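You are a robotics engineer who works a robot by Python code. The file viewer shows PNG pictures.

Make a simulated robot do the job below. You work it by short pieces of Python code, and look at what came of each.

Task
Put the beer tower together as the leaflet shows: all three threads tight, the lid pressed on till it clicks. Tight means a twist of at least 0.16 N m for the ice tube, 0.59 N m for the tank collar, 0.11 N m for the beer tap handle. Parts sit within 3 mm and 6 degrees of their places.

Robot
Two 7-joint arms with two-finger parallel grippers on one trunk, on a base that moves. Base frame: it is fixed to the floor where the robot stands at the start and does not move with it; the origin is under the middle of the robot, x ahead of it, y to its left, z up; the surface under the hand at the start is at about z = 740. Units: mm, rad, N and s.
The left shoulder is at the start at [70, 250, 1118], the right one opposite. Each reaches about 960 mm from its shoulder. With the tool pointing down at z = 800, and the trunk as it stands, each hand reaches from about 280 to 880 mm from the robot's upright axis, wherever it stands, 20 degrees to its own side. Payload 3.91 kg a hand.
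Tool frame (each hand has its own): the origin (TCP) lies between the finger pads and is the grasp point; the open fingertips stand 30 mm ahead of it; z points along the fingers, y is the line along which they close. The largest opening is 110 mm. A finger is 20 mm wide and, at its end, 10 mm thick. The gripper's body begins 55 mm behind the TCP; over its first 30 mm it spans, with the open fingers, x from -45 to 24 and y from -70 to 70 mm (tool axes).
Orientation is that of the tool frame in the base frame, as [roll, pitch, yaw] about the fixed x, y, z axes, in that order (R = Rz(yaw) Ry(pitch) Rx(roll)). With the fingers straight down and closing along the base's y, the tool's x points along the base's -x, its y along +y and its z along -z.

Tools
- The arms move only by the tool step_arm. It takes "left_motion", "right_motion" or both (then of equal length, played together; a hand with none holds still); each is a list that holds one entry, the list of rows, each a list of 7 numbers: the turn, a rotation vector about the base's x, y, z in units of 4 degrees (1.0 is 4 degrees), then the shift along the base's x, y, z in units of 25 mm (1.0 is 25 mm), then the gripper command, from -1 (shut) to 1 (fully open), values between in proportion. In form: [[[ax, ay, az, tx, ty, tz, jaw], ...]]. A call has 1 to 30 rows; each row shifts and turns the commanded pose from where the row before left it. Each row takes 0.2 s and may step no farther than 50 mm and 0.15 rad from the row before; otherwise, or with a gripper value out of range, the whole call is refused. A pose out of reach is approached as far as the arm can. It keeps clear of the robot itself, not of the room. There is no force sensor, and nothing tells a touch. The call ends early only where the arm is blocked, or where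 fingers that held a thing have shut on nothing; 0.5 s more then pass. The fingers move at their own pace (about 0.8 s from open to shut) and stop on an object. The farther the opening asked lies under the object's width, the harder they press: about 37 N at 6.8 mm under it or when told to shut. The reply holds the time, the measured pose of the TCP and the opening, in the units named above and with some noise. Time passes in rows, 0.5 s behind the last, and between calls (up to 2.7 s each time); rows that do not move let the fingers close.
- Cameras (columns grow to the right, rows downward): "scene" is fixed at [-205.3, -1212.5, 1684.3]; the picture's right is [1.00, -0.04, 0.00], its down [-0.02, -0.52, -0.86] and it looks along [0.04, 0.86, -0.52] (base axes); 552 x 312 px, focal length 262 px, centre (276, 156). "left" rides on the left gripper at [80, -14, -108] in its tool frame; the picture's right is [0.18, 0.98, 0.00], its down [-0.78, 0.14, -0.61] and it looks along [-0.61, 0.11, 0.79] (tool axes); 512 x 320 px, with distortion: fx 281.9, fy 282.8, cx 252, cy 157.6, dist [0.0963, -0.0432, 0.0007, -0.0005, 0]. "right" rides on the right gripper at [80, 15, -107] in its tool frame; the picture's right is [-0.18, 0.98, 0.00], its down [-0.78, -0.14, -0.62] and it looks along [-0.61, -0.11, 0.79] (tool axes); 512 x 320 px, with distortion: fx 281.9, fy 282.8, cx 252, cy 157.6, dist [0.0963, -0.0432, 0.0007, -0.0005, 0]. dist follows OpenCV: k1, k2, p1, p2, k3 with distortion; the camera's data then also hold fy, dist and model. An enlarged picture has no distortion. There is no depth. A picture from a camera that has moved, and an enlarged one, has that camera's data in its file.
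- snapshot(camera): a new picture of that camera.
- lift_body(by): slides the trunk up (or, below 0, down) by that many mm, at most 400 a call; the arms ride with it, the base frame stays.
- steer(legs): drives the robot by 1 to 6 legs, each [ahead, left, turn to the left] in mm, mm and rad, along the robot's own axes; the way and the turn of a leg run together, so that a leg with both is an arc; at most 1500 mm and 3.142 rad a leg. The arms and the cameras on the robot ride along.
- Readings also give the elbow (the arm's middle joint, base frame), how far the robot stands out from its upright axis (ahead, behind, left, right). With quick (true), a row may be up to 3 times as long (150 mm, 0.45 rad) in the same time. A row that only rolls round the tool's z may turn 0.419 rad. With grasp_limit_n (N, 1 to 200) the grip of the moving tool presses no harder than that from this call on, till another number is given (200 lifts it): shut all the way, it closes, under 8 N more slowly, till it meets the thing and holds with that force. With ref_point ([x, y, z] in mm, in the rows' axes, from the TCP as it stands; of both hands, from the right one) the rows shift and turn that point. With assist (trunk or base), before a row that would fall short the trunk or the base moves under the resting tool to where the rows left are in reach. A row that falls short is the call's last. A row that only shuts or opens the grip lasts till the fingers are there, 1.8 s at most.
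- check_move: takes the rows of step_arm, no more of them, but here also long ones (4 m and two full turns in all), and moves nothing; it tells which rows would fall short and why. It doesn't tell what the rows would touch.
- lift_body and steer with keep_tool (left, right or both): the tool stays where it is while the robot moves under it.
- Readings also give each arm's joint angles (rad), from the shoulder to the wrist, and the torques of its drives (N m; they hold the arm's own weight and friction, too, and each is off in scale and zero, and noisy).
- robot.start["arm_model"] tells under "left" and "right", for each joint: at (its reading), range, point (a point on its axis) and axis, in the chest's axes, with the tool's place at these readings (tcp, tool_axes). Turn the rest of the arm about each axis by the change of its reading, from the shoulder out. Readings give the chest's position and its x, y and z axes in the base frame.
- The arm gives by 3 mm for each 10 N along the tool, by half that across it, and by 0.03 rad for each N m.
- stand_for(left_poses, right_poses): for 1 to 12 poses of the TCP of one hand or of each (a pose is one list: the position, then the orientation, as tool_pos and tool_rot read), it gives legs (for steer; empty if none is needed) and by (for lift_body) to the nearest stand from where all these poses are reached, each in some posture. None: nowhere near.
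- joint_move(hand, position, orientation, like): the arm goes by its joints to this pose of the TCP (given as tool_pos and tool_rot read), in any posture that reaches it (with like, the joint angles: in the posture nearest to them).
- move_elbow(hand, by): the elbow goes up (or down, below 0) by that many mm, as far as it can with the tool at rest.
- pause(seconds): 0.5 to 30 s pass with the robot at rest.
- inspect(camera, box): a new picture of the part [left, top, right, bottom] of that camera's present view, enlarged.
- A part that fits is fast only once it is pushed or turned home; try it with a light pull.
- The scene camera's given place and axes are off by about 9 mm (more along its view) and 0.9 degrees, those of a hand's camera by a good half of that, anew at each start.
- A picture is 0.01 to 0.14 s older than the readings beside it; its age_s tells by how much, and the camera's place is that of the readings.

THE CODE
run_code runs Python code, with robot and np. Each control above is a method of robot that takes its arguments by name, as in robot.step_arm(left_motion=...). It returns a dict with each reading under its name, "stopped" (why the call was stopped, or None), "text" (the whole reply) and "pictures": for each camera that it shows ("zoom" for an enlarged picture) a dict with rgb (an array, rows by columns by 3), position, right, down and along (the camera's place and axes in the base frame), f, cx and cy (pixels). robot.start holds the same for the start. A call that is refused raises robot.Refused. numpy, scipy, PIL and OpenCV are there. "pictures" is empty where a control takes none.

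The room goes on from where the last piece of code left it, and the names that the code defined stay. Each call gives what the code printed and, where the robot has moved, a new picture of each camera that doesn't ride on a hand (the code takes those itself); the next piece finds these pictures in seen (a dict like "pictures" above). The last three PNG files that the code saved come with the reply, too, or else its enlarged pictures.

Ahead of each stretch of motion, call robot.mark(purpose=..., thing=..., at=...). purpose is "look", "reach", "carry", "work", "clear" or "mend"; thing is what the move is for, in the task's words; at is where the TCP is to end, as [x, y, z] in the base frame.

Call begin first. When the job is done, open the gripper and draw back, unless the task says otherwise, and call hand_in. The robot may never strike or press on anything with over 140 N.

Request:
begin()

```text
The code runs in /workdir/runs/start0.
time: 0.0
left_tool_pos: [484.4, 493.7, 1131.0]
left_tool_rot: [3.141, -0.001, 3.141]
left_finger_gap: 109.7
left_joint angles: [1.93, 1.325, -1.443, 1.772, 1.763, -2.012, 0.496]
left_joint torques: [12.55, -7.2, 8.74, -1.93, 0.01, -0.07, -0.01]
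left_elbow: [178.1, 632.7, 1161.7]
right_tool_pos: [554.5, -63.2, 1101.9]
right_tool_rot: [-3.14, -0.003, 3.141]
right_finger_gap: 109.9
right_joint angles: [1.593, 0.384, -1.133, 1.684, -1.497, 2.011, -1.822]
right_joint torques: [27.32, -0.83, 6.06, 0.34, -0.49, -0.1, -0.17]
right_elbow: [447.1, -383.9, 1132.9]
trunk travel left (down, up): [-553.0, 387.0]
robot x, y, heading: [1.1, -1.7, 0.001]
stands out: [602.0, 290.0, 705.0, 461.0]
chest position: [3.3, 1.8, 1117.5]
chest axes: [[1.0, 0.0, -0.0036], [0.0, 1.0, -0.0015], [0.0036, 0.0015, 1.0]]
at 0 s; pictures: scene
```

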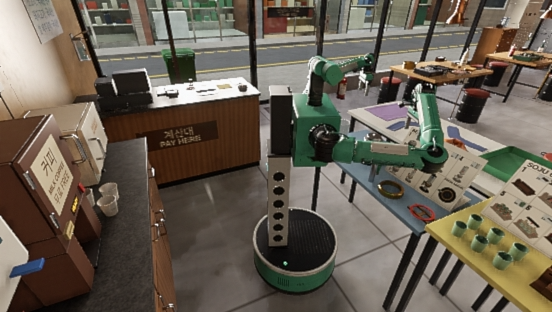

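```python
from PIL import Image
import cv2
print(robot.start.keys())
print(robot.start['arm_model'])
def save(p,name):
    Image.fromarray(p['rgb']).save(name)
for c in ['left','right']:
    r=robot.snapshot(camera=c)
    p=r['pictures'][c]
    print({k:v for k,v in p.items() if k!='rgb'})
    Image.fromarray(p['rgb']).resize((1024,640),Image.LANCZOS).save(c+'.png')
r=robot.inspect(camera='scene',box=[340,90,552,250])
p=r['pictures']['zoom'];print({k:v for k,v in p.items() if k!='rgb'},p['rgb'].shape)
save(p,'z.png')
```

```text
dict_keys(['stopped', 'text', 'time', 'left_tool_pos', 'left_tool_rot', 'left_finger_gap', 'left_joint angles', 'left_joint torques', 'left_elbow', 'right_tool_pos', 'right_tool_rot', 'right_finger_gap', 'right_joint angles', 'right_joint torques', 'right_elbow', 'trunk travel left (down, up)', 'robot x, y, heading', 'stands out', 'chest position', 'chest axes', 'pictures', 'arm_model'])
{'left': {'at': [1.92964, 1.32436, -1.44409, 1.77116, 1.76331, -2.01289, 0.49637], 'range': [[-1.15192, 2.96706], [-0.40143, 2.56563], [-2.56563, 2.56563], [0.03491, 2.51327], [-2.86234, 2.86234], [-2.00713, 2.00713], [-3.00197, 3.00197]], 'point': [[65.9, 172.8, 0.8], [65.9, 248.4, 0.9], [93.3, 364.7, 11.5], [174.3, 631.4, 45.3], [275.9, 598.4, 100.0], [475.3, 490.0, 208.8], [475.6, 490.1, 153.8]], 'axis': [[0.0, -1.0, -0.0015], [-0.3546, -0.0014, 0.935], [-0.2281, -0.9697, -0.0879], [0.4663, -0.0295, -0.8841], [-0.7922, 0.4309, -0.4322], [-0.4756, -0.8796, -0.0052], [-0.0068, -0.0022, 1.0]], 'slides': [False, False, False, False, False, False, False], 'tcp': [476.5, 490.4, 18.8], 'tool_axes': [[-1.0, -0.0006, -0.0068], [-0.0006, 1.0, 0.0022], [0.0068, 0.0022, -1.0]]}, 'right': {'at': [1.59296, 0.38467, -1.13289, 1.68407, -1.49697, 2.0101, -1.82177], 'range': [[-1.15192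, 2.96706], [-0.40143, 2.56563], [-2.56563, 2.56563], [0.03491, 2.51327], [-2.86234, 2.86234], [-2.00713, 2.00713], [-3.00197, 3.00197]], 'point': [[65.9, -176.0, 0.3], [65.9, -251.6, 0.2], [177.1, -296.7, 3.0], [443.2, -384.9, 18.2], [488.6, -286.8, 70.4], [544.4, -66.4, 178.2], [544.8, -66.3, 123.2]], 'axis': [[0.0, -1.0, -0.0015], [0.0258, 0.0015, -0.9997], [0.9266, -0.3753, 0.0234], [-0.1824, -0.3943, 0.9007], [0.2219, 0.8759, 0.4284], [-0.9687, 0.2482, -0.0056], [0.0063, 0.0019, -1.0]], 'slides': [False, False, False, False, False, False, False], 'tcp': [545.6, -66.1, -11.8], 'tool_axes': [[-1.0, -0.0001, -0.0063], [-0.0001, 1.0, 0.0019], [0.0063, 0.0019, -1.0]]}}
{'position': array([ 406. ,  480.6, 1237.7]), 'right': array([-0.1785,  0.984 , -0.0012]), 'down': array([0.776 , 0.1415, 0.6146]), 'along': array([ 0.6049,  0.1087, -0.7889]), 'f': 281.9, 'cx': 252.0, 'cy': 157.6, 'fy': 282.8, 'dist': array([ 0.0963, -0.0432,  0.0007, -0.0005,  0.    ]), 'model': 'radial', 'age_s': 0.095}
{'position': array([ 473.6,  -48.6, 1209.2]), 'right': array([ 0.1795,  0.9838, -0.0014]), 'down': array([ 0.776 , -0.1407,  0.6148]), 'along': array([ 0.6046, -0.1114, -0.7887]), 'f': 281.9, 'cx': 252.0, 'cy': 157.6, 'fy': 282.8, 'dist': array([ 0.0963, -0.0432,  0.0007, -0.0005,  0.    ]), 'model': 'radial', 'age_s': 0.09}
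{'position': array([ -205.3, -1212.5,  1684.3]), 'right': array([ 0.9991, -0.0421,  0.    ]), 'down': array([-0.0217, -0.515 , -0.8569]), 'along': array([ 0.0361,  0.8562, -0.5154]), 'f': 511.0, 'cx': 13.8, 'cy': 128.7, 'age_s': 0.103} (312, 552, 3)
at 0 s; pictures: left.png, right.png, z.png
```

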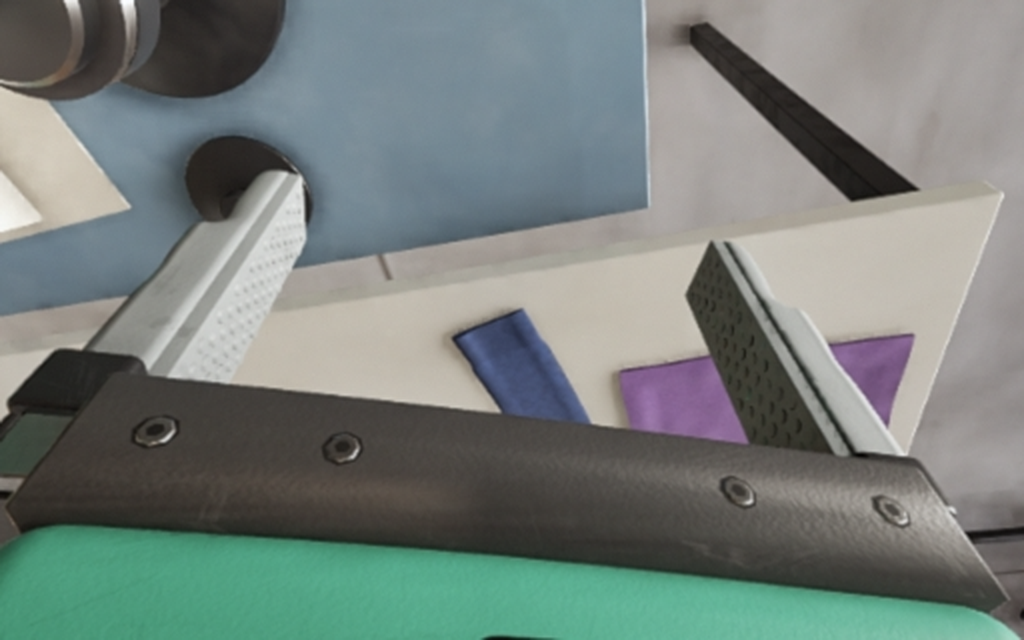

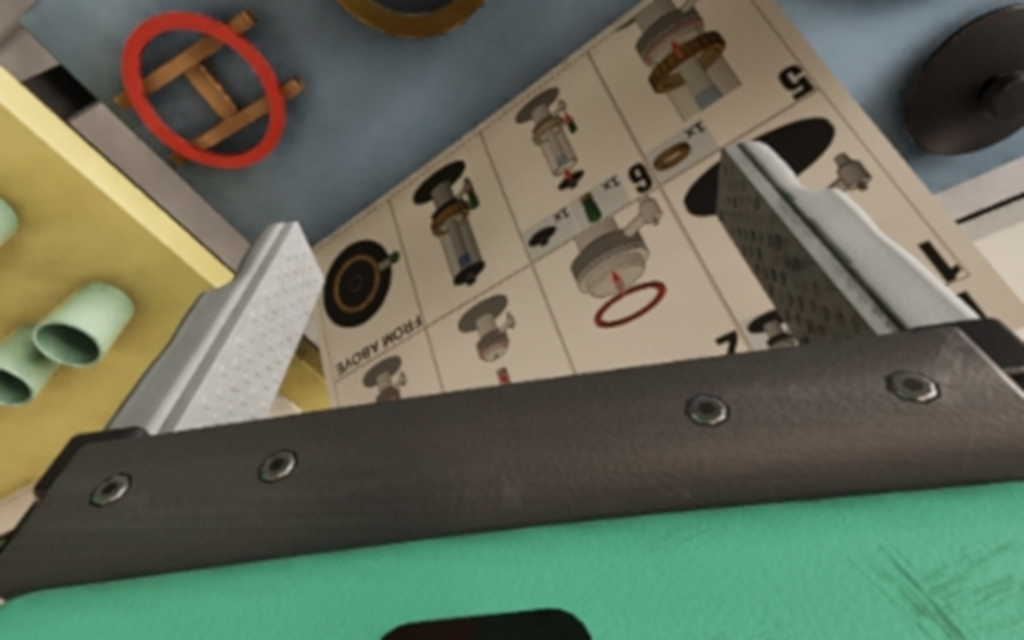

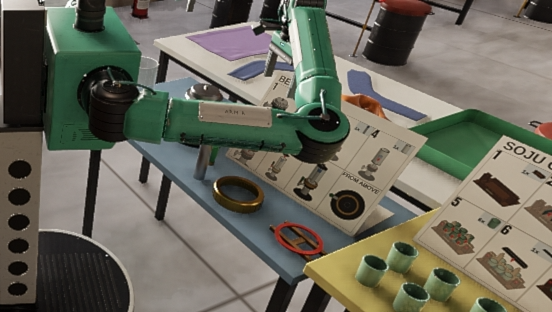

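```python
def zoom(cam,box,name,rot=False,scale=2):
    r=robot.inspect(camera=cam,box=box)
    p=r['pictures']['zoom']
    im=Image.fromarray(p['rgb'])
    im=im.resize((int(im.width*scale),int(im.height*scale)),Image.LANCZOS)
    if rot: im=im.rotate(180)
    im.save(name)
    return p
zoom('right',[150,0,450,200],'a.png',True)
zoom('scene',[405,130,505,215],'b.png')
zoom('scene',[350,110,450,230],'c.png')
```

```text
at 0 s; pictures: a.png, b.png, c.png
```

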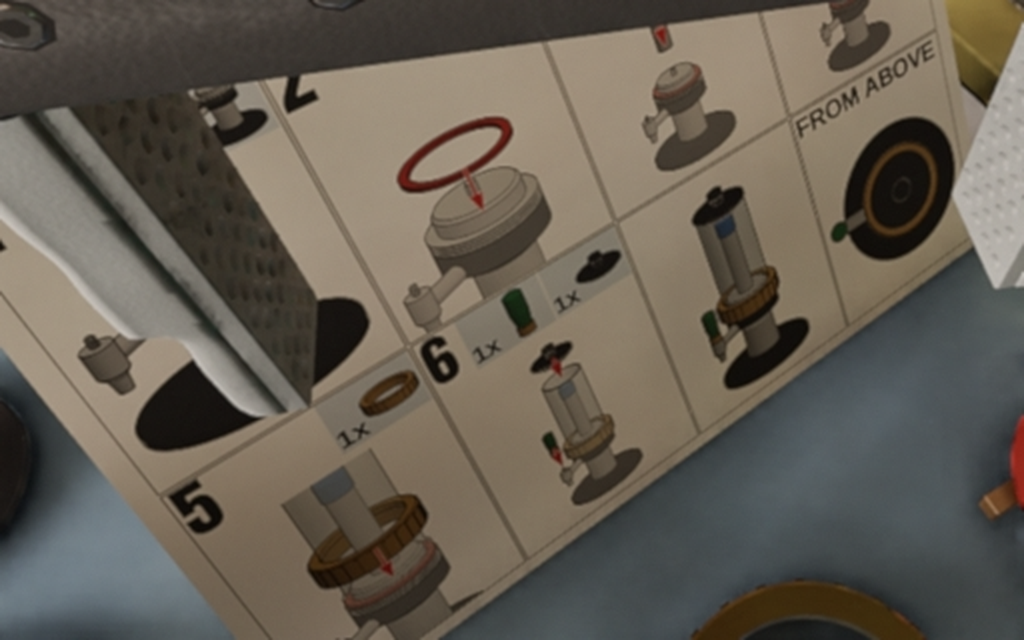

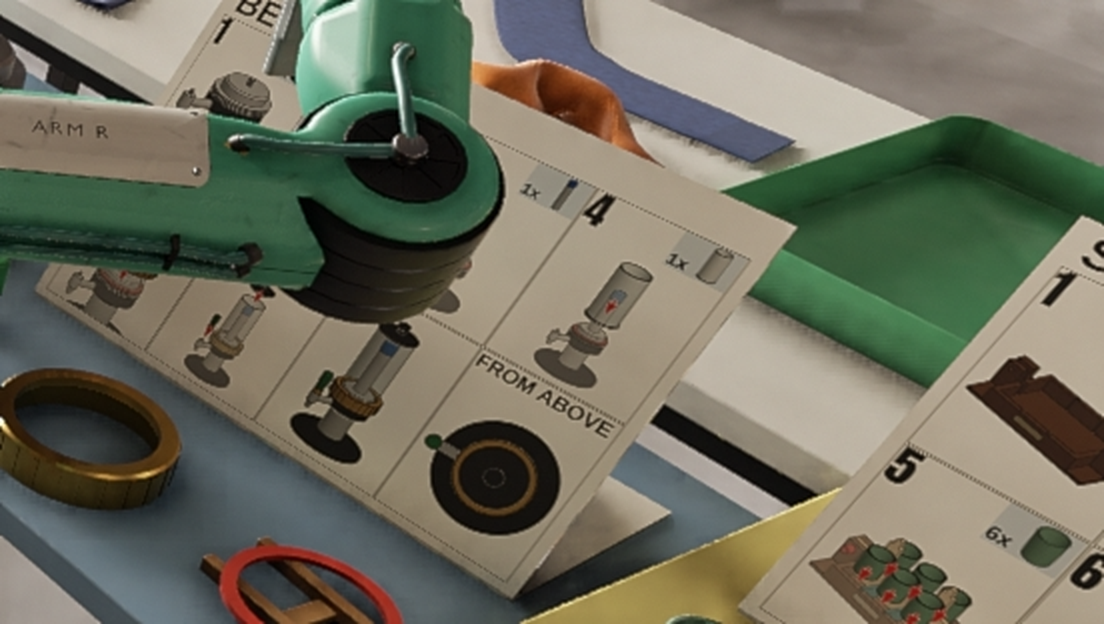

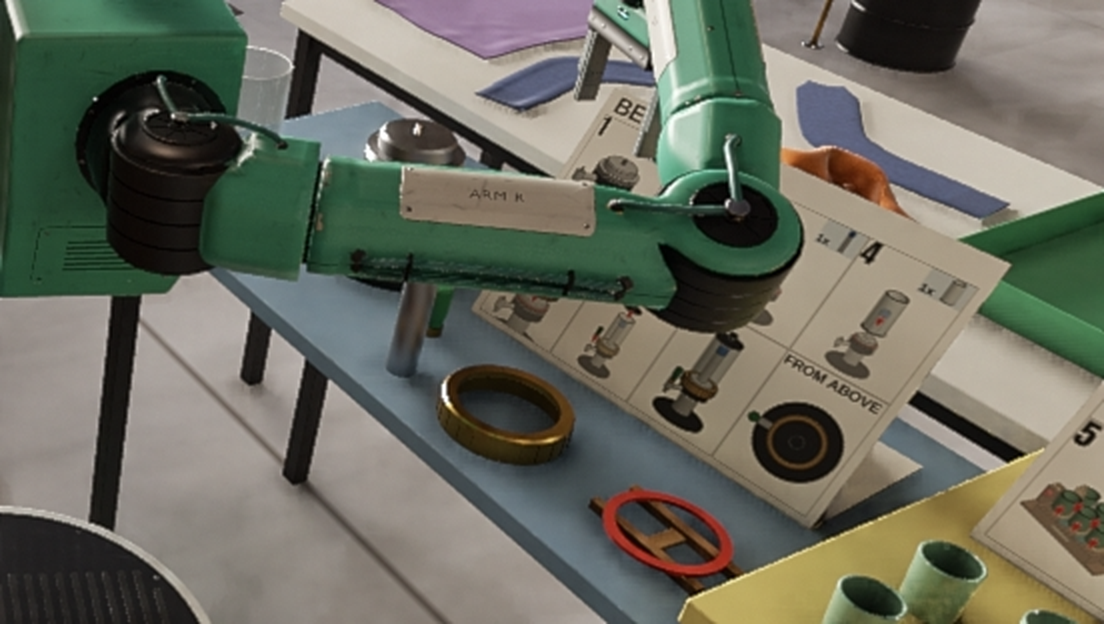

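```python
from scipy.spatial.transform import Rotation as Rot
np.set_printoptions(precision=2,suppress=True,linewidth=150)
def ray(p,u,v):
    if p.get('dist') is not None:
        K=np.array([[p['f'],0,p['cx']],[0,p['fy'],p['cy']],[0,0,1]])
        x,y=cv2.undistortPoints(np.array([[[u,v]]],float),K,np.array(p['dist'],float))[0,0]
    else:
        x=(u-p['cx'])/p['f'];y=(v-p['cy'])/p.get('fy',p['f'])
    d=np.array(p['along'])+x*np.array(p['right'])+y*np.array(p['down'])
    return np.array(p['position'],float),d/np.linalg.norm(d)
def atz(p,u,v,z):
    o,d=ray(p,u,v);return o+d*(z-o[2])/d[2]
def proj(p,X):
    X=np.atleast_2d(np.array(X,float))-np.array(p['position'])
    c=np.stack([X@np.array(p['right']),X@np.array(p['down']),X@np.array(p['along'])],1)
    x=c[:,0]/c[:,2];y=c[:,1]/c[:,2]
    if p.get('dist') is not None:
        k1,k2,p1,p2,k3=p['dist'];r2=x*x+y*y;s=1+k1*r2+k2*r2**2+k3*r2**3
        x,y=x*s+2*p1*x*y+p2*(r2+2*x*x),y*s+p1*(r2+2*y*y)+2*p2*x*y
    return np.stack([p['f']*x+p['cx'],p.get('fy',p['f'])*y+p['cy']],1)
def tri(*rays):
    A=np.zeros((3,3));b=np.zeros(3)
    for o,d in rays:
        M=np.eye(3)-np.outer(d,d);A+=M;b+=M@o
    X=np.linalg.solve(A,b)
    return X,[round(float(np.linalg.norm(np.cross(X-o,d))),1) for o,d in rays]
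def upscale(p,s):
    q=dict(p);im=Image.fromarray(p['rgb']);q['rgb']=np.array(im.resize((int(im.width*s),int(im.height*s)),Image.LANCZOS))
    q['f']=p['f']*s;q['cx']=(p['cx']+.5)*s-.5;q['cy']=(p['cy']+.5)*s-.5
    if 'fy' in p:q['fy']=p['fy']*s
    return q
P={}
def snap(cam,name,s=2):
    p=upscale(robot.snapshot(camera=cam)['pictures'][cam],s);P[name]=p;save(p,name+'.png');return p
def zoom(cam,box,name,s=2):
    p=upscale(robot.inspect(camera=cam,box=[float(b) for b in box])['pictures']['zoom'],s);P[name]=p;save(p,name+'.png');return p
L0=snap('left','L0');R0=snap('right','R0')
S0=snap('scene','S0')
c=zoom('scene',[350,110,450,230],'c')
for n,uv,z in [('gasket',(667,531),755),('collar',(506,402),765),('tube',(402,370),740),('handle',(436,331),740),('tableFL',(385,102),740),('tabledge',(215,268),740),('tabledge',(620,610),740),('leaflet',(475,310),740),('leaflet',(812,524),740)]:
    print(n,atz(c,*uv,z))
print('gasket',tri(ray(c,667,531),ray(R0,204,90)))
print('lid',atz(L0,248,185,750),atz(R0,990,85,750))
print('corner',tri(ray(c,385,102),ray(L0,649,207)))
print('base foot',atz(L0,190,10,745))
zoom('scene',[375,105,445,150],'a');zoom('left',[0,0,180,120],'b')
zoom('scene',[395,155,455,205],'d')
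```

```text
gasket [ 577.16 -251.2   755.  ]
collar [497.73 -56.62 765.  ]
tube [421.44  39.02 740.  ]
handle [490.4  115.17 740.  ]
tableFL [649.72 755.13 740.  ]
tabledge [256.88 268.09 740.  ]
tabledge [ 491.92 -336.39  740.  ]
leaflet [555.63 157.86 740.  ]
leaflet [ 739.6  -231.99  740.  ]
gasket (array([ 557.75, -280.67,  783.62]), [4.0, 4.0])
lid [673.48 290.53 750.  ] [674.27 286.71 750.  ]
corner (array([604.18, 643.27, 794.32]), [3.0, 3.0])
base foot [538.1  261.63 745.  ]
at 0 s; pictures: a.png, b.png, d.png
```

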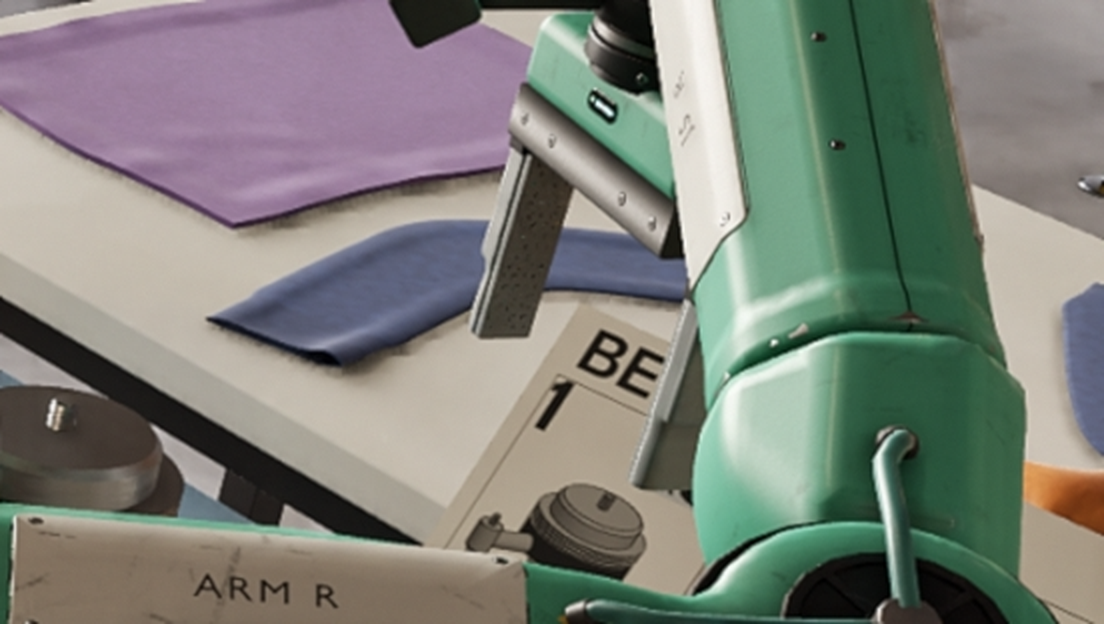

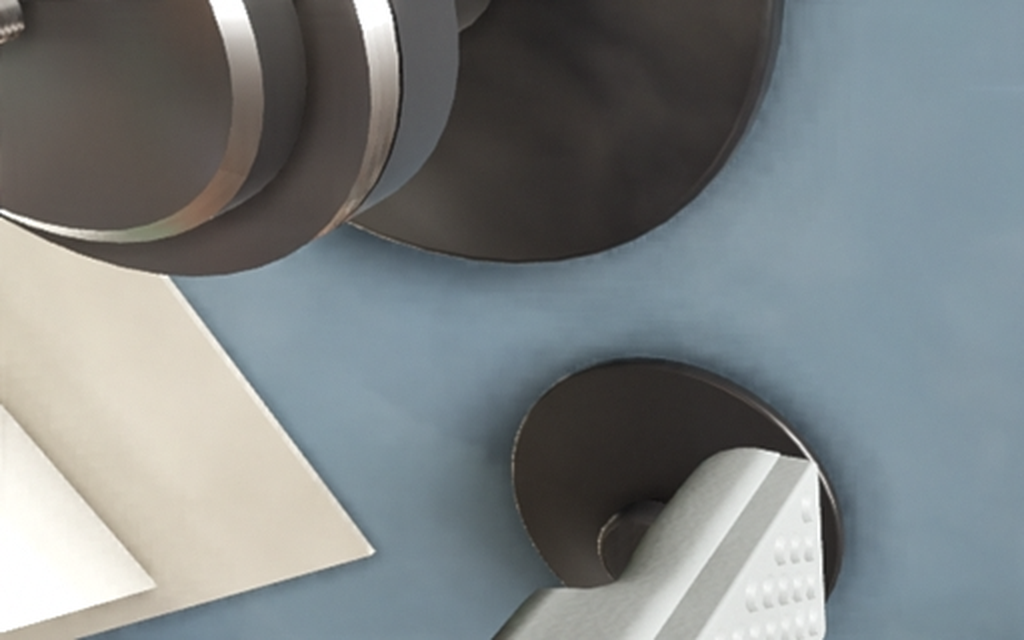

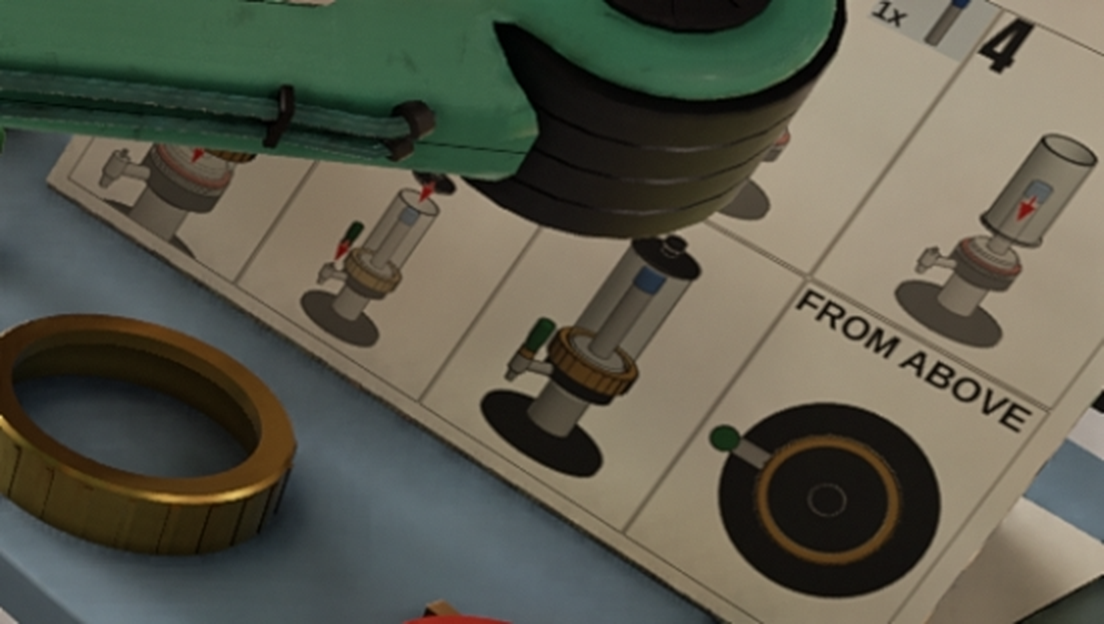

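```python
g=zoom('right',[40,0,200,100],'g0')
t=zoom('scene',[340,108,410,148],'t0')
s=zoom('scene',[365,160,455,228],'s1')
```

```text
at 0 s; pictures: g0.png, t0.png, s1.png
```

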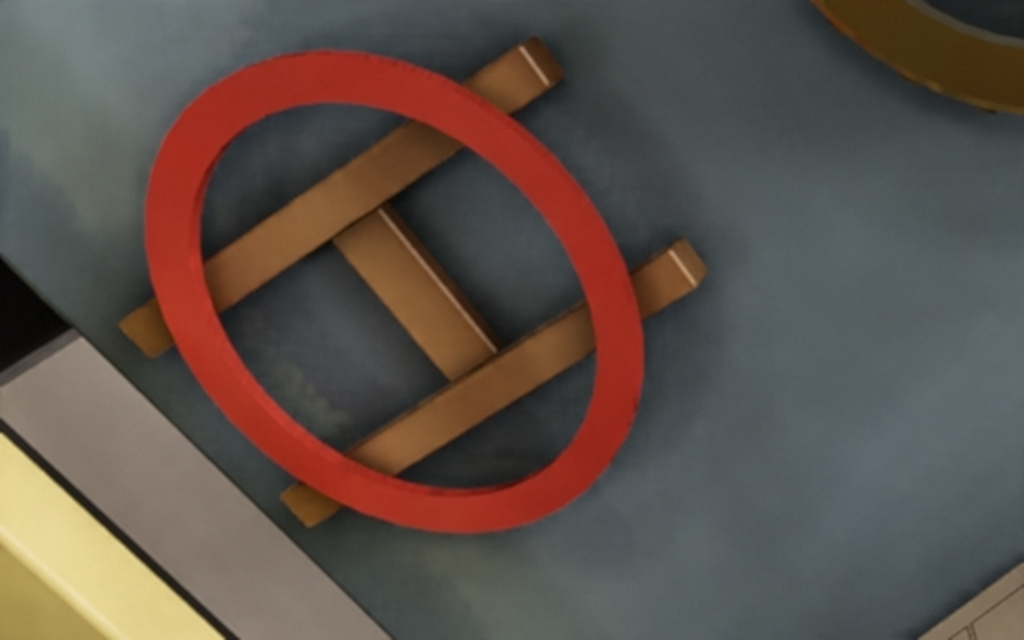

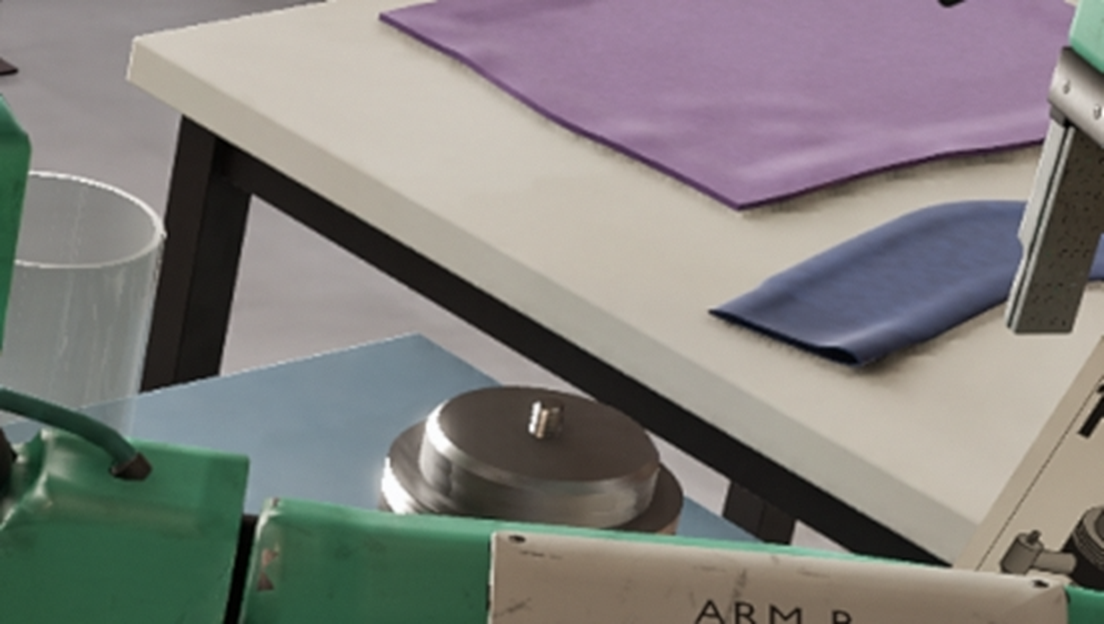

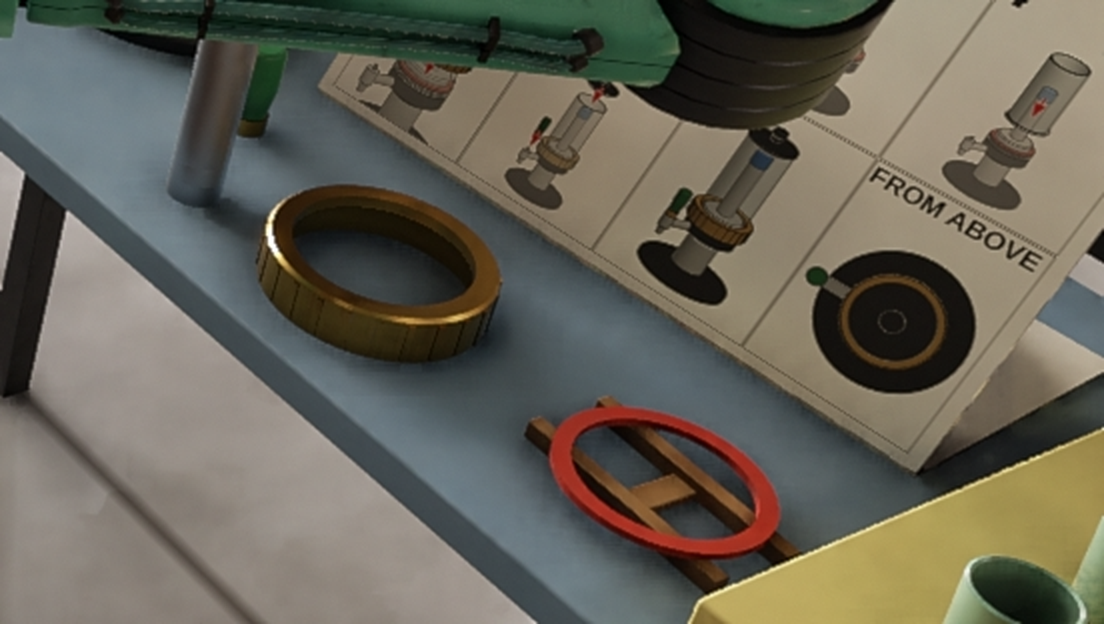

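```python
from scipy.optimize import least_squares
def circ(xy):
    xy=np.array(xy)[:,:2];A=np.c_[2*xy,np.ones(len(xy))];s=np.linalg.lstsq(A,(xy**2).sum(1),rcond=None)[0]
    r=np.sqrt(s[2]+s[0]**2+s[1]**2)
    f=least_squares(lambda q:np.hypot(*(xy-q[:2]).T)-q[2],[s[0],s[1],r])
    return f.x[:2],2*f.x[2],np.sqrt(np.mean(f.fun**2))
def cz(p,pts,z): return circ([atz(p,u,v,z) for u,v in pts])
def redcont(p):
    im=p['rgb'].astype(float);m=((im[...,0]>2.0*im[...,1])&(im[...,0]>80)).astype(np.uint8)
    m=cv2.morphologyEx(m,cv2.MORPH_OPEN,np.ones((5,5),np.uint8))
    cs,_=cv2.findContours(m,cv2.RETR_LIST,cv2.CHAIN_APPROX_NONE)
    return [c[:,0,:].astype(float) for c in sorted(cs,key=len,reverse=True)]
for p in (g,s):
    for cc in redcont(p)[:2]:
        print(cz(p,cc[::10],755))
print('collar out',cz(s,[(263,238),(285,201),(345,184),(430,205),(485,245),(502,285),(480,316),(420,329),(340,312),(285,278)],768))
print('collar in',cz(s,[(292,235),(310,208),(352,200),(420,216),(463,250),(474,275),(455,299),(410,306),(345,290),(305,262)],768))
print('tank',cz(t,[(35,172),(100,183),(150,208),(166,232),(140,257),(80,266),(20,262)],920))
b=P['b']
print('stud',tri(ray(t,545,433),ray(b,10,25)))
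for z in (880,900,920):
    print(z,cz(t,[(427,428),(450,398),(520,386),(600,402),(648,432),(659,457),(625,481),(560,484),(480,467),(440,445)],z),
     cz(b,[(243,0),(260,60),(262,130),(240,190),(190,228),(120,243),(50,237),(0,217)],z),
     cz(b,[(387,0),(400,60),(396,130),(372,195),(320,237),(260,266),(190,276),(120,268),(60,250)],z-18))
print(cz(b,[(783,0),(776,70),(745,150),(690,212),(620,250),(520,264),(430,253),(355,226)],745))
print('lid',cz(b,[(513,460),(530,402),(580,366),(650,358),(720,378),(790,435),(835,505),(838,570),(530,540)],748))
```

```text
(array([ 572.3 , -299.33]), np.float64(114.64874095752614), np.float64(0.740657699090793))
(array([ 571.94, -298.5 ]), np.float64(90.99888334051981), np.float64(0.5756169732732872))
(array([ 576.29, -251.28]), np.float64(115.95005847080512), np.float64(0.7562342315483798))
(array([ 577.15, -250.66]), np.float64(93.71103582997914), np.float64(1.2177382325285562))
collar out (array([494.73, -64.6 ]), np.float64(140.42309388818808), np.float64(1.5361748530954566))
collar in (array([496.56, -61.89]), np.float64(104.84968303421307), np.float64(0.66123897187631))
tank (array([347.6 , 513.39]), np.float64(108.08985996963902), np.float64(0.7186918217164673))
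stud (array([493.86, 259.75, 935.72]), [7.9, 7.9])
880 (array([533.26, 362.21]), np.float64(96.46663056691723), np.float64(0.7456130376514573)) (array([513.89, 213.6 ]), np.float64(100.8331839284295), np.float64(0.2685762657375601)) (array([506.72, 213.51]), np.float64(141.09399376891528), np.float64(0.6372471294655297))
900 (array([514.9 , 323.05]), np.float64(94.06785820427558), np.float64(0.7270723678105535)) (array([507.86, 228.53]), np.float64(95.19532069824147), np.float64(0.2535594211338464)) (array([501.36, 227.73]), np.float64(133.58300123308757), np.float64(0.603323939182563))
920 (array([496.53, 283.89]), np.float64(91.66908584151679), np.float64(0.7085316979696274)) (array([501.82, 243.46]), np.float64(89.55745746691997), np.float64(0.23854257653012656)) (array([496.  , 241.95]), np.float64(126.07200876768114), np.float64(0.5694007488995969))
(array([506.41, 231.41]), np.float64(204.589623074929), np.float64(0.3843571161029663))
lid (array([684.61, 290.1 ]), np.float64(110.1688802382336), np.float64(0.5875673715479799))
at 0 s; pictures: none, as the robot has not moved
```

```python
AM=robot.start['arm_model']
def fk(h,q,full=False):
    m=AM[h];R=np.eye(3);t=np.zeros(3);pts=[];axs=[]
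    for i in range(7):
        a=np.array(m['axis'][i]);a=a/np.linalg.norm(a);p=np.array(m['point'][i])
        pts.append(R@p+t);axs.append(R@a)
        Ri=cv2.Rodrigues(a*(q[i]-m['at'][i]))[0]
        t=R@(p-Ri@p)+t;R=R@Ri
    X=R@np.array(m['tcp'])+t;Rt=R@np.array(m['tool_axes']).T
    return (X,Rt,np.array(pts),np.array(axs)) if full else (X,Rt)
st=robot.start
def chest(st): return np.array(st['chest position']),np.array(st['chest axes']).T
for h in ('left','right'):
    X,R=fk(h,st[h+'_joint angles']);cp,cR=chest(st);print(cp+cR@X,st[h+'_tool_pos'])
    print(fk(h,np.zeros(7),True))
# yellow edge
def plane(p,a,b):
    o,d1=ray(p,*a);_,d2=ray(p,*b);n=np.cross(d1,d2);return o,n/np.linalg.norm(n)
def hit(r,pl):
    o,d=r;return o+d*((pl[0]-o)@pl[1])/(d@pl[1])
pl=plane(R0,(0,90),(215,283))
print(hit(ray(s,700,603),pl),hit(ray(s,1100,430),pl))
print('leaflet bottom',atz(R0,315,245,740),atz(R0,645,0,740),'back corner',atz(L0,131,208,740),atz(L0,52,100,740))
a=P['a']
print('leaflet top left',hit(ray(a,582,306),plane(R0,(775,0),(1020,335))))
print('table corner',atz(L0,649,207,740),atz(L0,645,0,740),atz(L0,0,317,740))
print('table right edge',atz(g,0,255,740),atz(g,390,638,740))
```

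```text
[ 479.79  492.2  1134.27] [484.4, 493.7, 1131.0]
(array([  69.49,  249.83, -959.13]), array([[-1.,  0.,  0.],
       [ 0.,  1.,  0.],
       [-0.,  0., -1.]]), array([[  65.9 ,  172.8 ,    0.8 ],
       [  65.89,  248.4 ,    0.92],
       [  66.36,  248.52, -119.03],
       [  87.39,  248.94, -399.02],
       [  67.88,  249.14, -517.43],
       [  68.84,  249.59, -769.12],
       [  68.99,  249.62, -824.12]]), array([[ 0., -1., -0.],
       [ 1., -0.,  0.],
       [-0., -0.,  1.],
       [-0., -1., -0.],
       [-0., -0.,  1.],
       [-0., -1., -0.],
       [-0., -0.,  1.]]))
[ 548.72  -64.17 1103.81] [554.5, -63.2, 1101.9]
(array([  69.53, -250.21, -959.85]), array([[-1., -0.,  0.],
       [-0.,  1.,  0.],
       [-0.,  0., -1.]]), array([[  65.9 , -176.  ,    0.3 ],
       [  65.91, -251.6 ,    0.19],
       [  66.35, -251.48, -119.84],
       [  87.48, -250.98, -399.79],
       [  67.94, -250.85, -518.23],
       [  68.88, -250.51, -769.85],
       [  69.08, -250.37, -824.85]]), array([[ 0., -1., -0.],
       [-1.,  0., -0.],
       [ 0.,  0., -1.],
       [ 0., -1., -0.],
       [ 0.,  0., -1.],
       [ 0., -1., -0.],
       [ 0.,  0., -1.]]))
[ 495.77 -403.61  819.5 ] [ 763.47 -300.39  827.09]
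leaflet bottom [ 717.37 -277.06  740.  ] [568.22  36.53 740.  ] back corner [724.08 178.46 740.  ] [631.55 137.99 740.  ]
leaflet top left [ 596.75   69.62 1079.15]
table corner [632.05 662.8  740.  ] [468.01 600.51 740.  ] [885.82  18.32 740.  ]
table right edge [ 545.72 -397.73  740.  ] [ 658.65 -354.34  740.  ]
at 0 s; pictures: none, as the robot has not moved
```

```python
from scipy.spatial.transform import Slerp
from scipy.interpolate import PchipInterpolator
D=np.pi/180
R_DOWN=np.diag([-1.,1,-1])
def Rz(a): return Rot.from_euler('z',a*D).as_matrix()
def Ry(a): return Rot.from_euler('y',a*D).as_matrix()
def Rx(a): return Rot.from_euler('x',a*D).as_matrix()
def RT(az,tilt=0,roll=0): return Rz(az)@Ry(-tilt)@R_DOWN@Rz(roll)
def u(az): return np.array([np.cos(az*D),np.sin(az*D),0])
Z=np.array([0,0,1.])
def V(*a): return np.array(a,float)
def meas(r,h): return np.array(r[h+'_tool_pos'],float),Rot.from_euler('xyz',r[h+'_tool_rot']).as_matrix()
CMD={h:[meas(st,h)[0],R_DOWN.copy(),110.] for h in ('left','right')}
LAST=st
def rv(R): return Rot.from_matrix(R).as_rotvec()
def torows(h,poses,start=None):
    p,R,g=start or CMD[h];rows=[]
    for p2,R2,g2 in poses:
        rows.append([float(x) for x in (*(rv(R2@R.T)/(4*D)),*((p2-p)/25),np.clip(g2/55-1,-1,1))]);p,R=p2,R2
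    return rows
def path(h,wps,v=40,w=0.13,n=None,start=None,smooth=0,ease=True):
    """polyline through waypoints (pos,R,gap), corners rounded, eased; returns poses"""
    W=[tuple(start or CMD[h])]
    for x in wps:
        x=list(x)+[None]*(3-len(x))
        W.append(tuple(W[-1][i] if x[i] is None else x[i] for i in range(3)))
    c=[max(np.linalg.norm(np.array(b[0])-a[0])/v,np.linalg.norm(rv(b[1]@a[1].T))/w,1e-3) for a,b in zip(W,W[1:])]
    T=np.r_[0,np.cumsum(c)]
    if n is None: n=int(np.ceil(T[-1]+(1 if ease else 0)-1e-6))
    wt=np.ones(n)
    if ease and n>2: wt[0]=wt[-1]=.5
    ts=np.clip(np.cumsum(wt)/wt.sum()*T[-1],0,T[-1])
    sl=Slerp(T,Rot.from_matrix([x[1] for x in W]));PP=np.array([x[0] for x in W],float);G=[x[2] for x in W]
    out=[]
    for t in ts:
        k=min(smooth,t,T[-1]-t);tt=np.clip(t+np.linspace(-k,k,9),0,T[-1])
        out.append((np.array([np.interp(tt,T,PP[:,i]).mean() for i in range(3)]),sl(tt).mean().as_matrix(),float(np.interp(t,T,G))))
    return out
def show(r,hs=('left','right')):
    if r.get('stopped'): print('STOPPED',r['stopped'])
    for h in hs:
        p,R=meas(r,h)
        print(h,'pos',p,'err',p-CMD[h][0],'roterr',rv(R@CMD[h][1].T)/D,'gap',r[h+'_finger_gap'],'\n   q',np.array(r[h+'_joint angles']),'tau',np.array(r[h+'_joint torques']),'elb',r[h+'_elbow'])
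LOG=[]
def play(left=None,right=None,quiet=False,**kw):
    global LAST
    tr={h:list(x) for h,x in (('left',left),('right',right)) if x}
    n=max(len(x) for x in tr.values())
    for h in tr: tr[h]+= [tr[h][-1]]*(n-len(tr[h]))
    for i in range(0,n,30):
        r=robot.step_arm(**{h+'_motion':[torows(h,x[i:i+30])] for h,x in tr.items()},**kw)
        for h,x in tr.items(): CMD[h]=list(x[i:i+30][-1])
        LAST=r;LOG.append({k:v for k,v in r.items() if k!='pictures'})
        if r['stopped']: print(r['text']);break
    if not quiet: show(r,tuple(tr))
    return r
def check(left=None,right=None):
    kw={}
    for h,x in (('left',left),('right',right)):
        if x:
            if len(x)>30: x=[x[int(round(i))] for i in np.linspace(0,len(x)-1,30)]
            kw[h+'_motion']=[torows(h,x)]
    r=robot.check_move(**kw);print(r['text']);return r
# rough correction of scene camera
def corr(p,x):
    q=dict(p);R=Rot.from_rotvec(x[:3]).as_matrix()
    for k in('right','down','along'):q[k]=R@np.array(p[k])
    q['position']=np.array(p['position'])+x[3:];return q
gc=proj(s,[576.7,-251,755])[0]
obs=[(s,gc,[572,-299,755]),(t,(418,334),[632,663,740])]
f=least_squares(lambda x:np.r_[np.concatenate([(proj(corr(p,x),X)[0]-uv)/p['f']*2000/5 for p,uv,X in obs]),x[:3]/.012,x[3:]/9],np.zeros(6),x_scale=[.01]*3+[9]*3)
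SX=f.x;print(SX[:3]/D,SX[3:])
sc,tc=corr(s,SX),corr(t,SX)
print('collar',atz(sc,382,254,768),'tube',atz(sc,194,192,740),'handle',atz(sc,250,130,740),'leafl',atz(sc,320,88,740))
for z in (900,910,920):print('stud',atz(tc,545,433,z))
for z in (920,940,960):print('tank',atz(tc,35,219,z))
print('leaflet top left',hit(ray(corr(a,SX),582,306),plane(R0,(775,0),(1020,335))))
print(hit(ray(sc,700,603),pl),hit(ray(sc,1100,430),pl))
pr=path('right',[(V(550,-250,1030),RT(65)),(V(575,-320,900),RT(111))],smooth=3)
pl_=path('left',[(V(335,430,1120),RT(-50))],n=len(pr))
print(len(pr));r=check(pl_,pr);print(r.keys())
```

```text
[-0.82  0.09 -0.65] [ 2.06 -5.88 -3.69]
collar [ 493.06 -116.97  768.  ] tube [420.84 -14.75 740.  ] handle [482.59  49.91 740.  ] leafl [548.98  95.33 740.  ]
stud [510.17 248.79 900.  ]
stud [501.03 229.99 910.  ]
stud [491.89 211.2  920.  ]
tank [342.01 426.11 920.  ]
tank [327.67 382.87 940.  ]
tank [313.33 339.63 960.  ]
leaflet top left [ 674.03  141.7  1008.47]
[ 513.09 -421.42  793.71] [ 786.01 -318.99  798.43]
16
left hand would fall short: row 16 (row 16: joint 1, 6 at its end (1 is at the shoulder); short by 6.0 mm and 0.035 rad; another posture of the arm reaches the last pose; with assist the robot looks for a place from which the rows are in reach)
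right hand would fall short: row 9, 10, 11, 12, 13, 14, 15, 16 (row 9: joint 6, 7 at its end (1 is at the shoulder); short by 22.0 mm and 0.122 rad; another posture of the arm reaches the last pose; with assist the robot looks for a place from which the rows are in reach)
dict_keys(['stopped', 'text', 'left hand would fall short', 'right hand would fall short', 'pictures'])
at 0 s; pictures: scene
```

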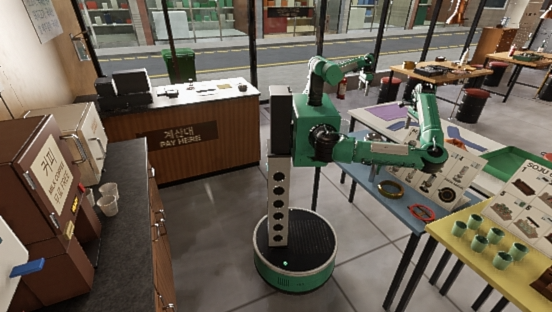

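```python
def hsnap(h,name,s=2,box=None):
    r=robot.inspect(camera=h,box=[float(b) for b in box]) if box else robot.snapshot(camera=h)
    p=upscale(r['pictures']['zoom' if box else h],s)
    src=r if h+'_tool_pos' in r else LAST
    p['hand']=h;p['tool']=meas(src,h);p['cmd']=list(CMD[h]);p['gap']=src[h+'_finger_gap']
    P[name]=p;save(p,name+'.png');return p
print(robot.snapshot(camera='right').keys())
pr=path('right',[(V(570,-300,860),RT(-10))])
r=check(right=pr)
if not any('short' in k for k in r):
    robot.mark(purpose='reach',thing='gasket',at=[570,-300,860])
    r=play(right=pr);print(r['pictures'].keys())
    g1=hsnap('right','g1')
```

```text
dict_keys(['stopped', 'text', 'taken', 'pictures'])
every row is in reach
right pos [ 568.4 -300.1  860.7] err [-1.6 -0.1  0.7] roterr [ 0.18  0.14 -0.12] gap 109.9 
   q [ 1.41  0.97 -1.52  1.83 -1.68  1.5  -2.11] tau [22.    1.2   6.7   2.42 -0.52 -0.23 -0.19] elb [308.2, -567.3, 1079.8]
dict_keys([])
at 3 s; pictures: scene, g1.png
```

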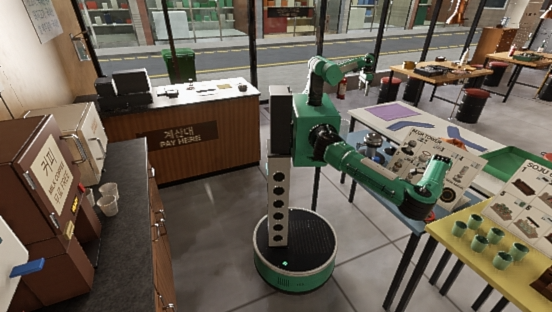

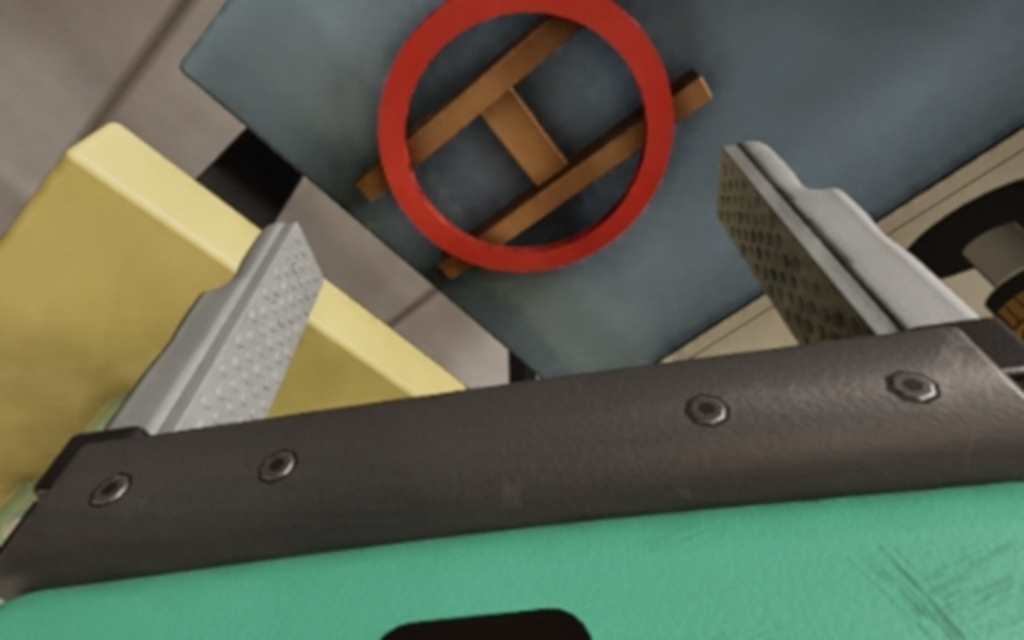

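```python
s2=zoom('scene',[385,125,485,185],'s2')
s3=zoom('scene',[340,115,420,175],'s3')
g2=hsnap('right','g2',box=[150,0,390,150])
for z in (750,755,760):
    print(z,[cz(g,cc[::10],z) for cc in redcont(g)[:2]])
    print(z,[cz(g2,cc[cc[:,1]>4][::10],z) for cc in redcont(g2)[:2]])
```

```text
750 [(array([ 573.39, -302.09]), np.float64(115.9108363005355), np.float64(0.7488111303885806)), (array([ 573.03, -301.25]), np.float64(92.00063238653088), np.float64(0.5819535757972158))]
750 [(array([ 575.32, -294.81]), np.float64(114.78261814483287), np.float64(0.267775064860575)), (array([ 574.49, -293.77]), np.float64(93.20188360146241), np.float64(0.5993292263427723))]
755 [(array([ 572.3 , -299.33]), np.float64(114.64874095752614), np.float64(0.740657699090793)), (array([ 571.94, -298.5 ]), np.float64(90.99888334051981), np.float64(0.5756169732732872))]
755 [(array([ 573.41, -294.3 ]), np.float64(112.15481095292014), np.float64(0.26164468333903956)), (array([ 572.6 , -293.29]), np.float64(91.06814084502372), np.float64(0.585608319146277))]
760 [(array([ 571.22, -296.57]), np.float64(113.38664561451262), np.float64(0.7325042677930095)), (array([ 570.86, -295.75]), np.float64(89.99713429451072), np.float64(0.5692803707493633))]
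760 [(array([ 571.5 , -293.79]), np.float64(109.52700376100762), np.float64(0.25551430181750523)), (array([ 570.7 , -292.81]), np.float64(88.93439808856934), np.float64(0.5718874119497883))]
at 3 s; pictures: s2.png, s3.png, g2.png
```

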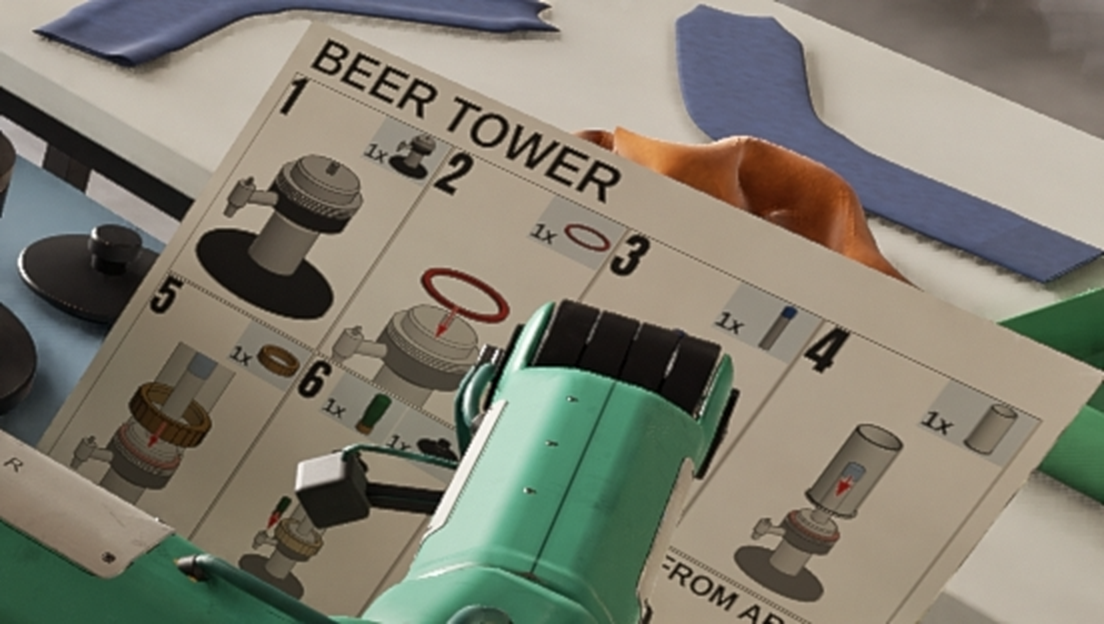

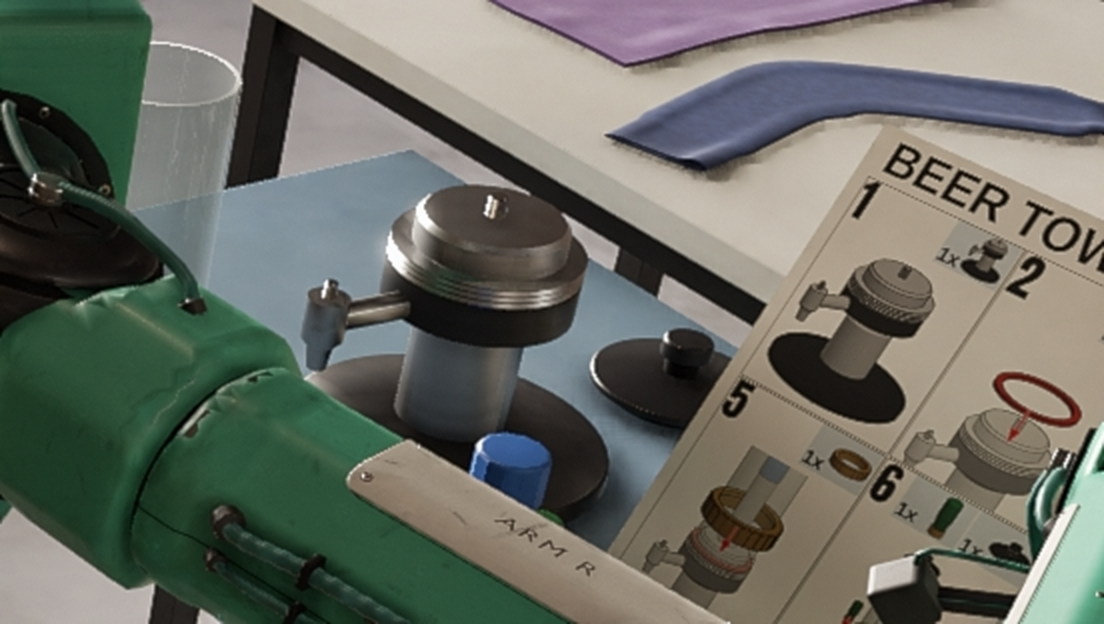

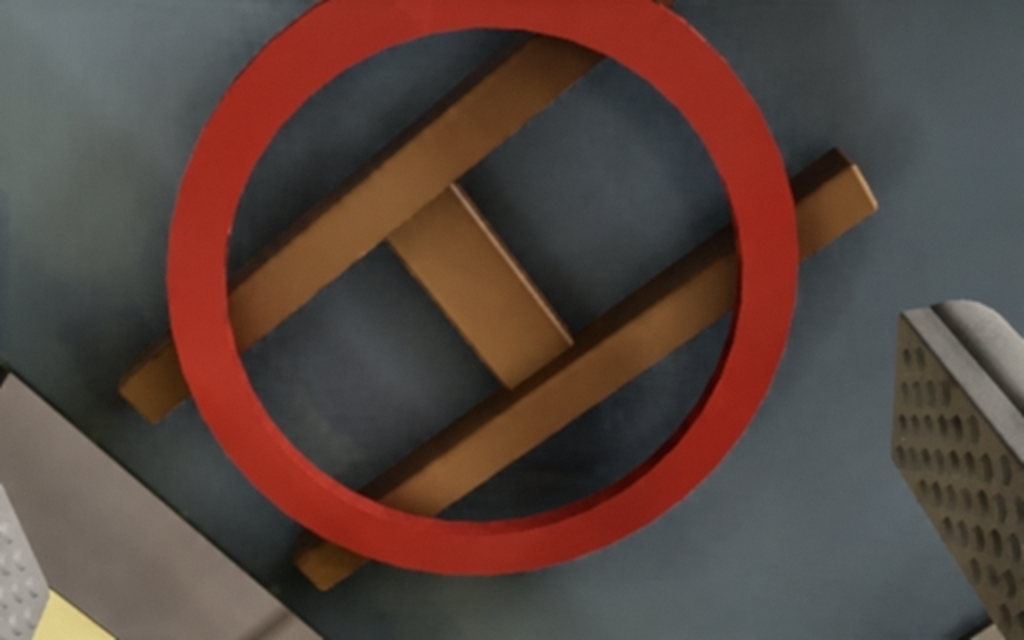

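```python
A=[]
for i in range(8):
    p=robot.snapshot(camera='right')['pictures']['right'];A.append(np.r_[p['position'],np.array(p['along'])*1000,np.array(p['right'])*1000])
print(np.array(A))
fa=hsnap('right','fa',box=[110,95,206,155]);fb=hsnap('right','fb',box=[325,58,421,118])
pt,Rt_=meas(LAST,'right')
for x in (10,-10):
    print(x,proj(fa,pt+Rt_@V(x,-55,30)),proj(fb,pt+Rt_@V(x,55,30)))
```

```text
[[ 491.9 -272.7  968.4  573.9 -211.7 -791.1  347.5  937.7    1.2]
 [ 491.9 -272.7  968.4  573.9 -211.7 -791.1  347.5  937.7    1.2]
 [ 491.9 -272.7  968.4  573.9 -211.7 -791.1  347.5  937.7    1.2]
 [ 491.9 -272.7  968.4  573.9 -211.7 -791.1  347.5  937.7    1.2]
 [ 491.9 -272.7  968.4  573.9 -211.7 -791.1  347.5  937.7    1.2]
 [ 491.9 -272.7  968.4  573.9 -211.7 -791.1  347.5  937.7    1.2]
 [ 491.9 -272.7  968.4  573.9 -211.7 -791.1  347.5  937.7    1.2]
 [ 491.9 -272.7  968.4  573.9 -211.7 -791.1  347.5  937.7    1.2]]
10 [[451.43 283.1 ]] [[340.78 319.3 ]]
-10 [[589.32 586.79]] [[324.7 673.2]]
at 3 s; pictures: fa.png, fb.png
```

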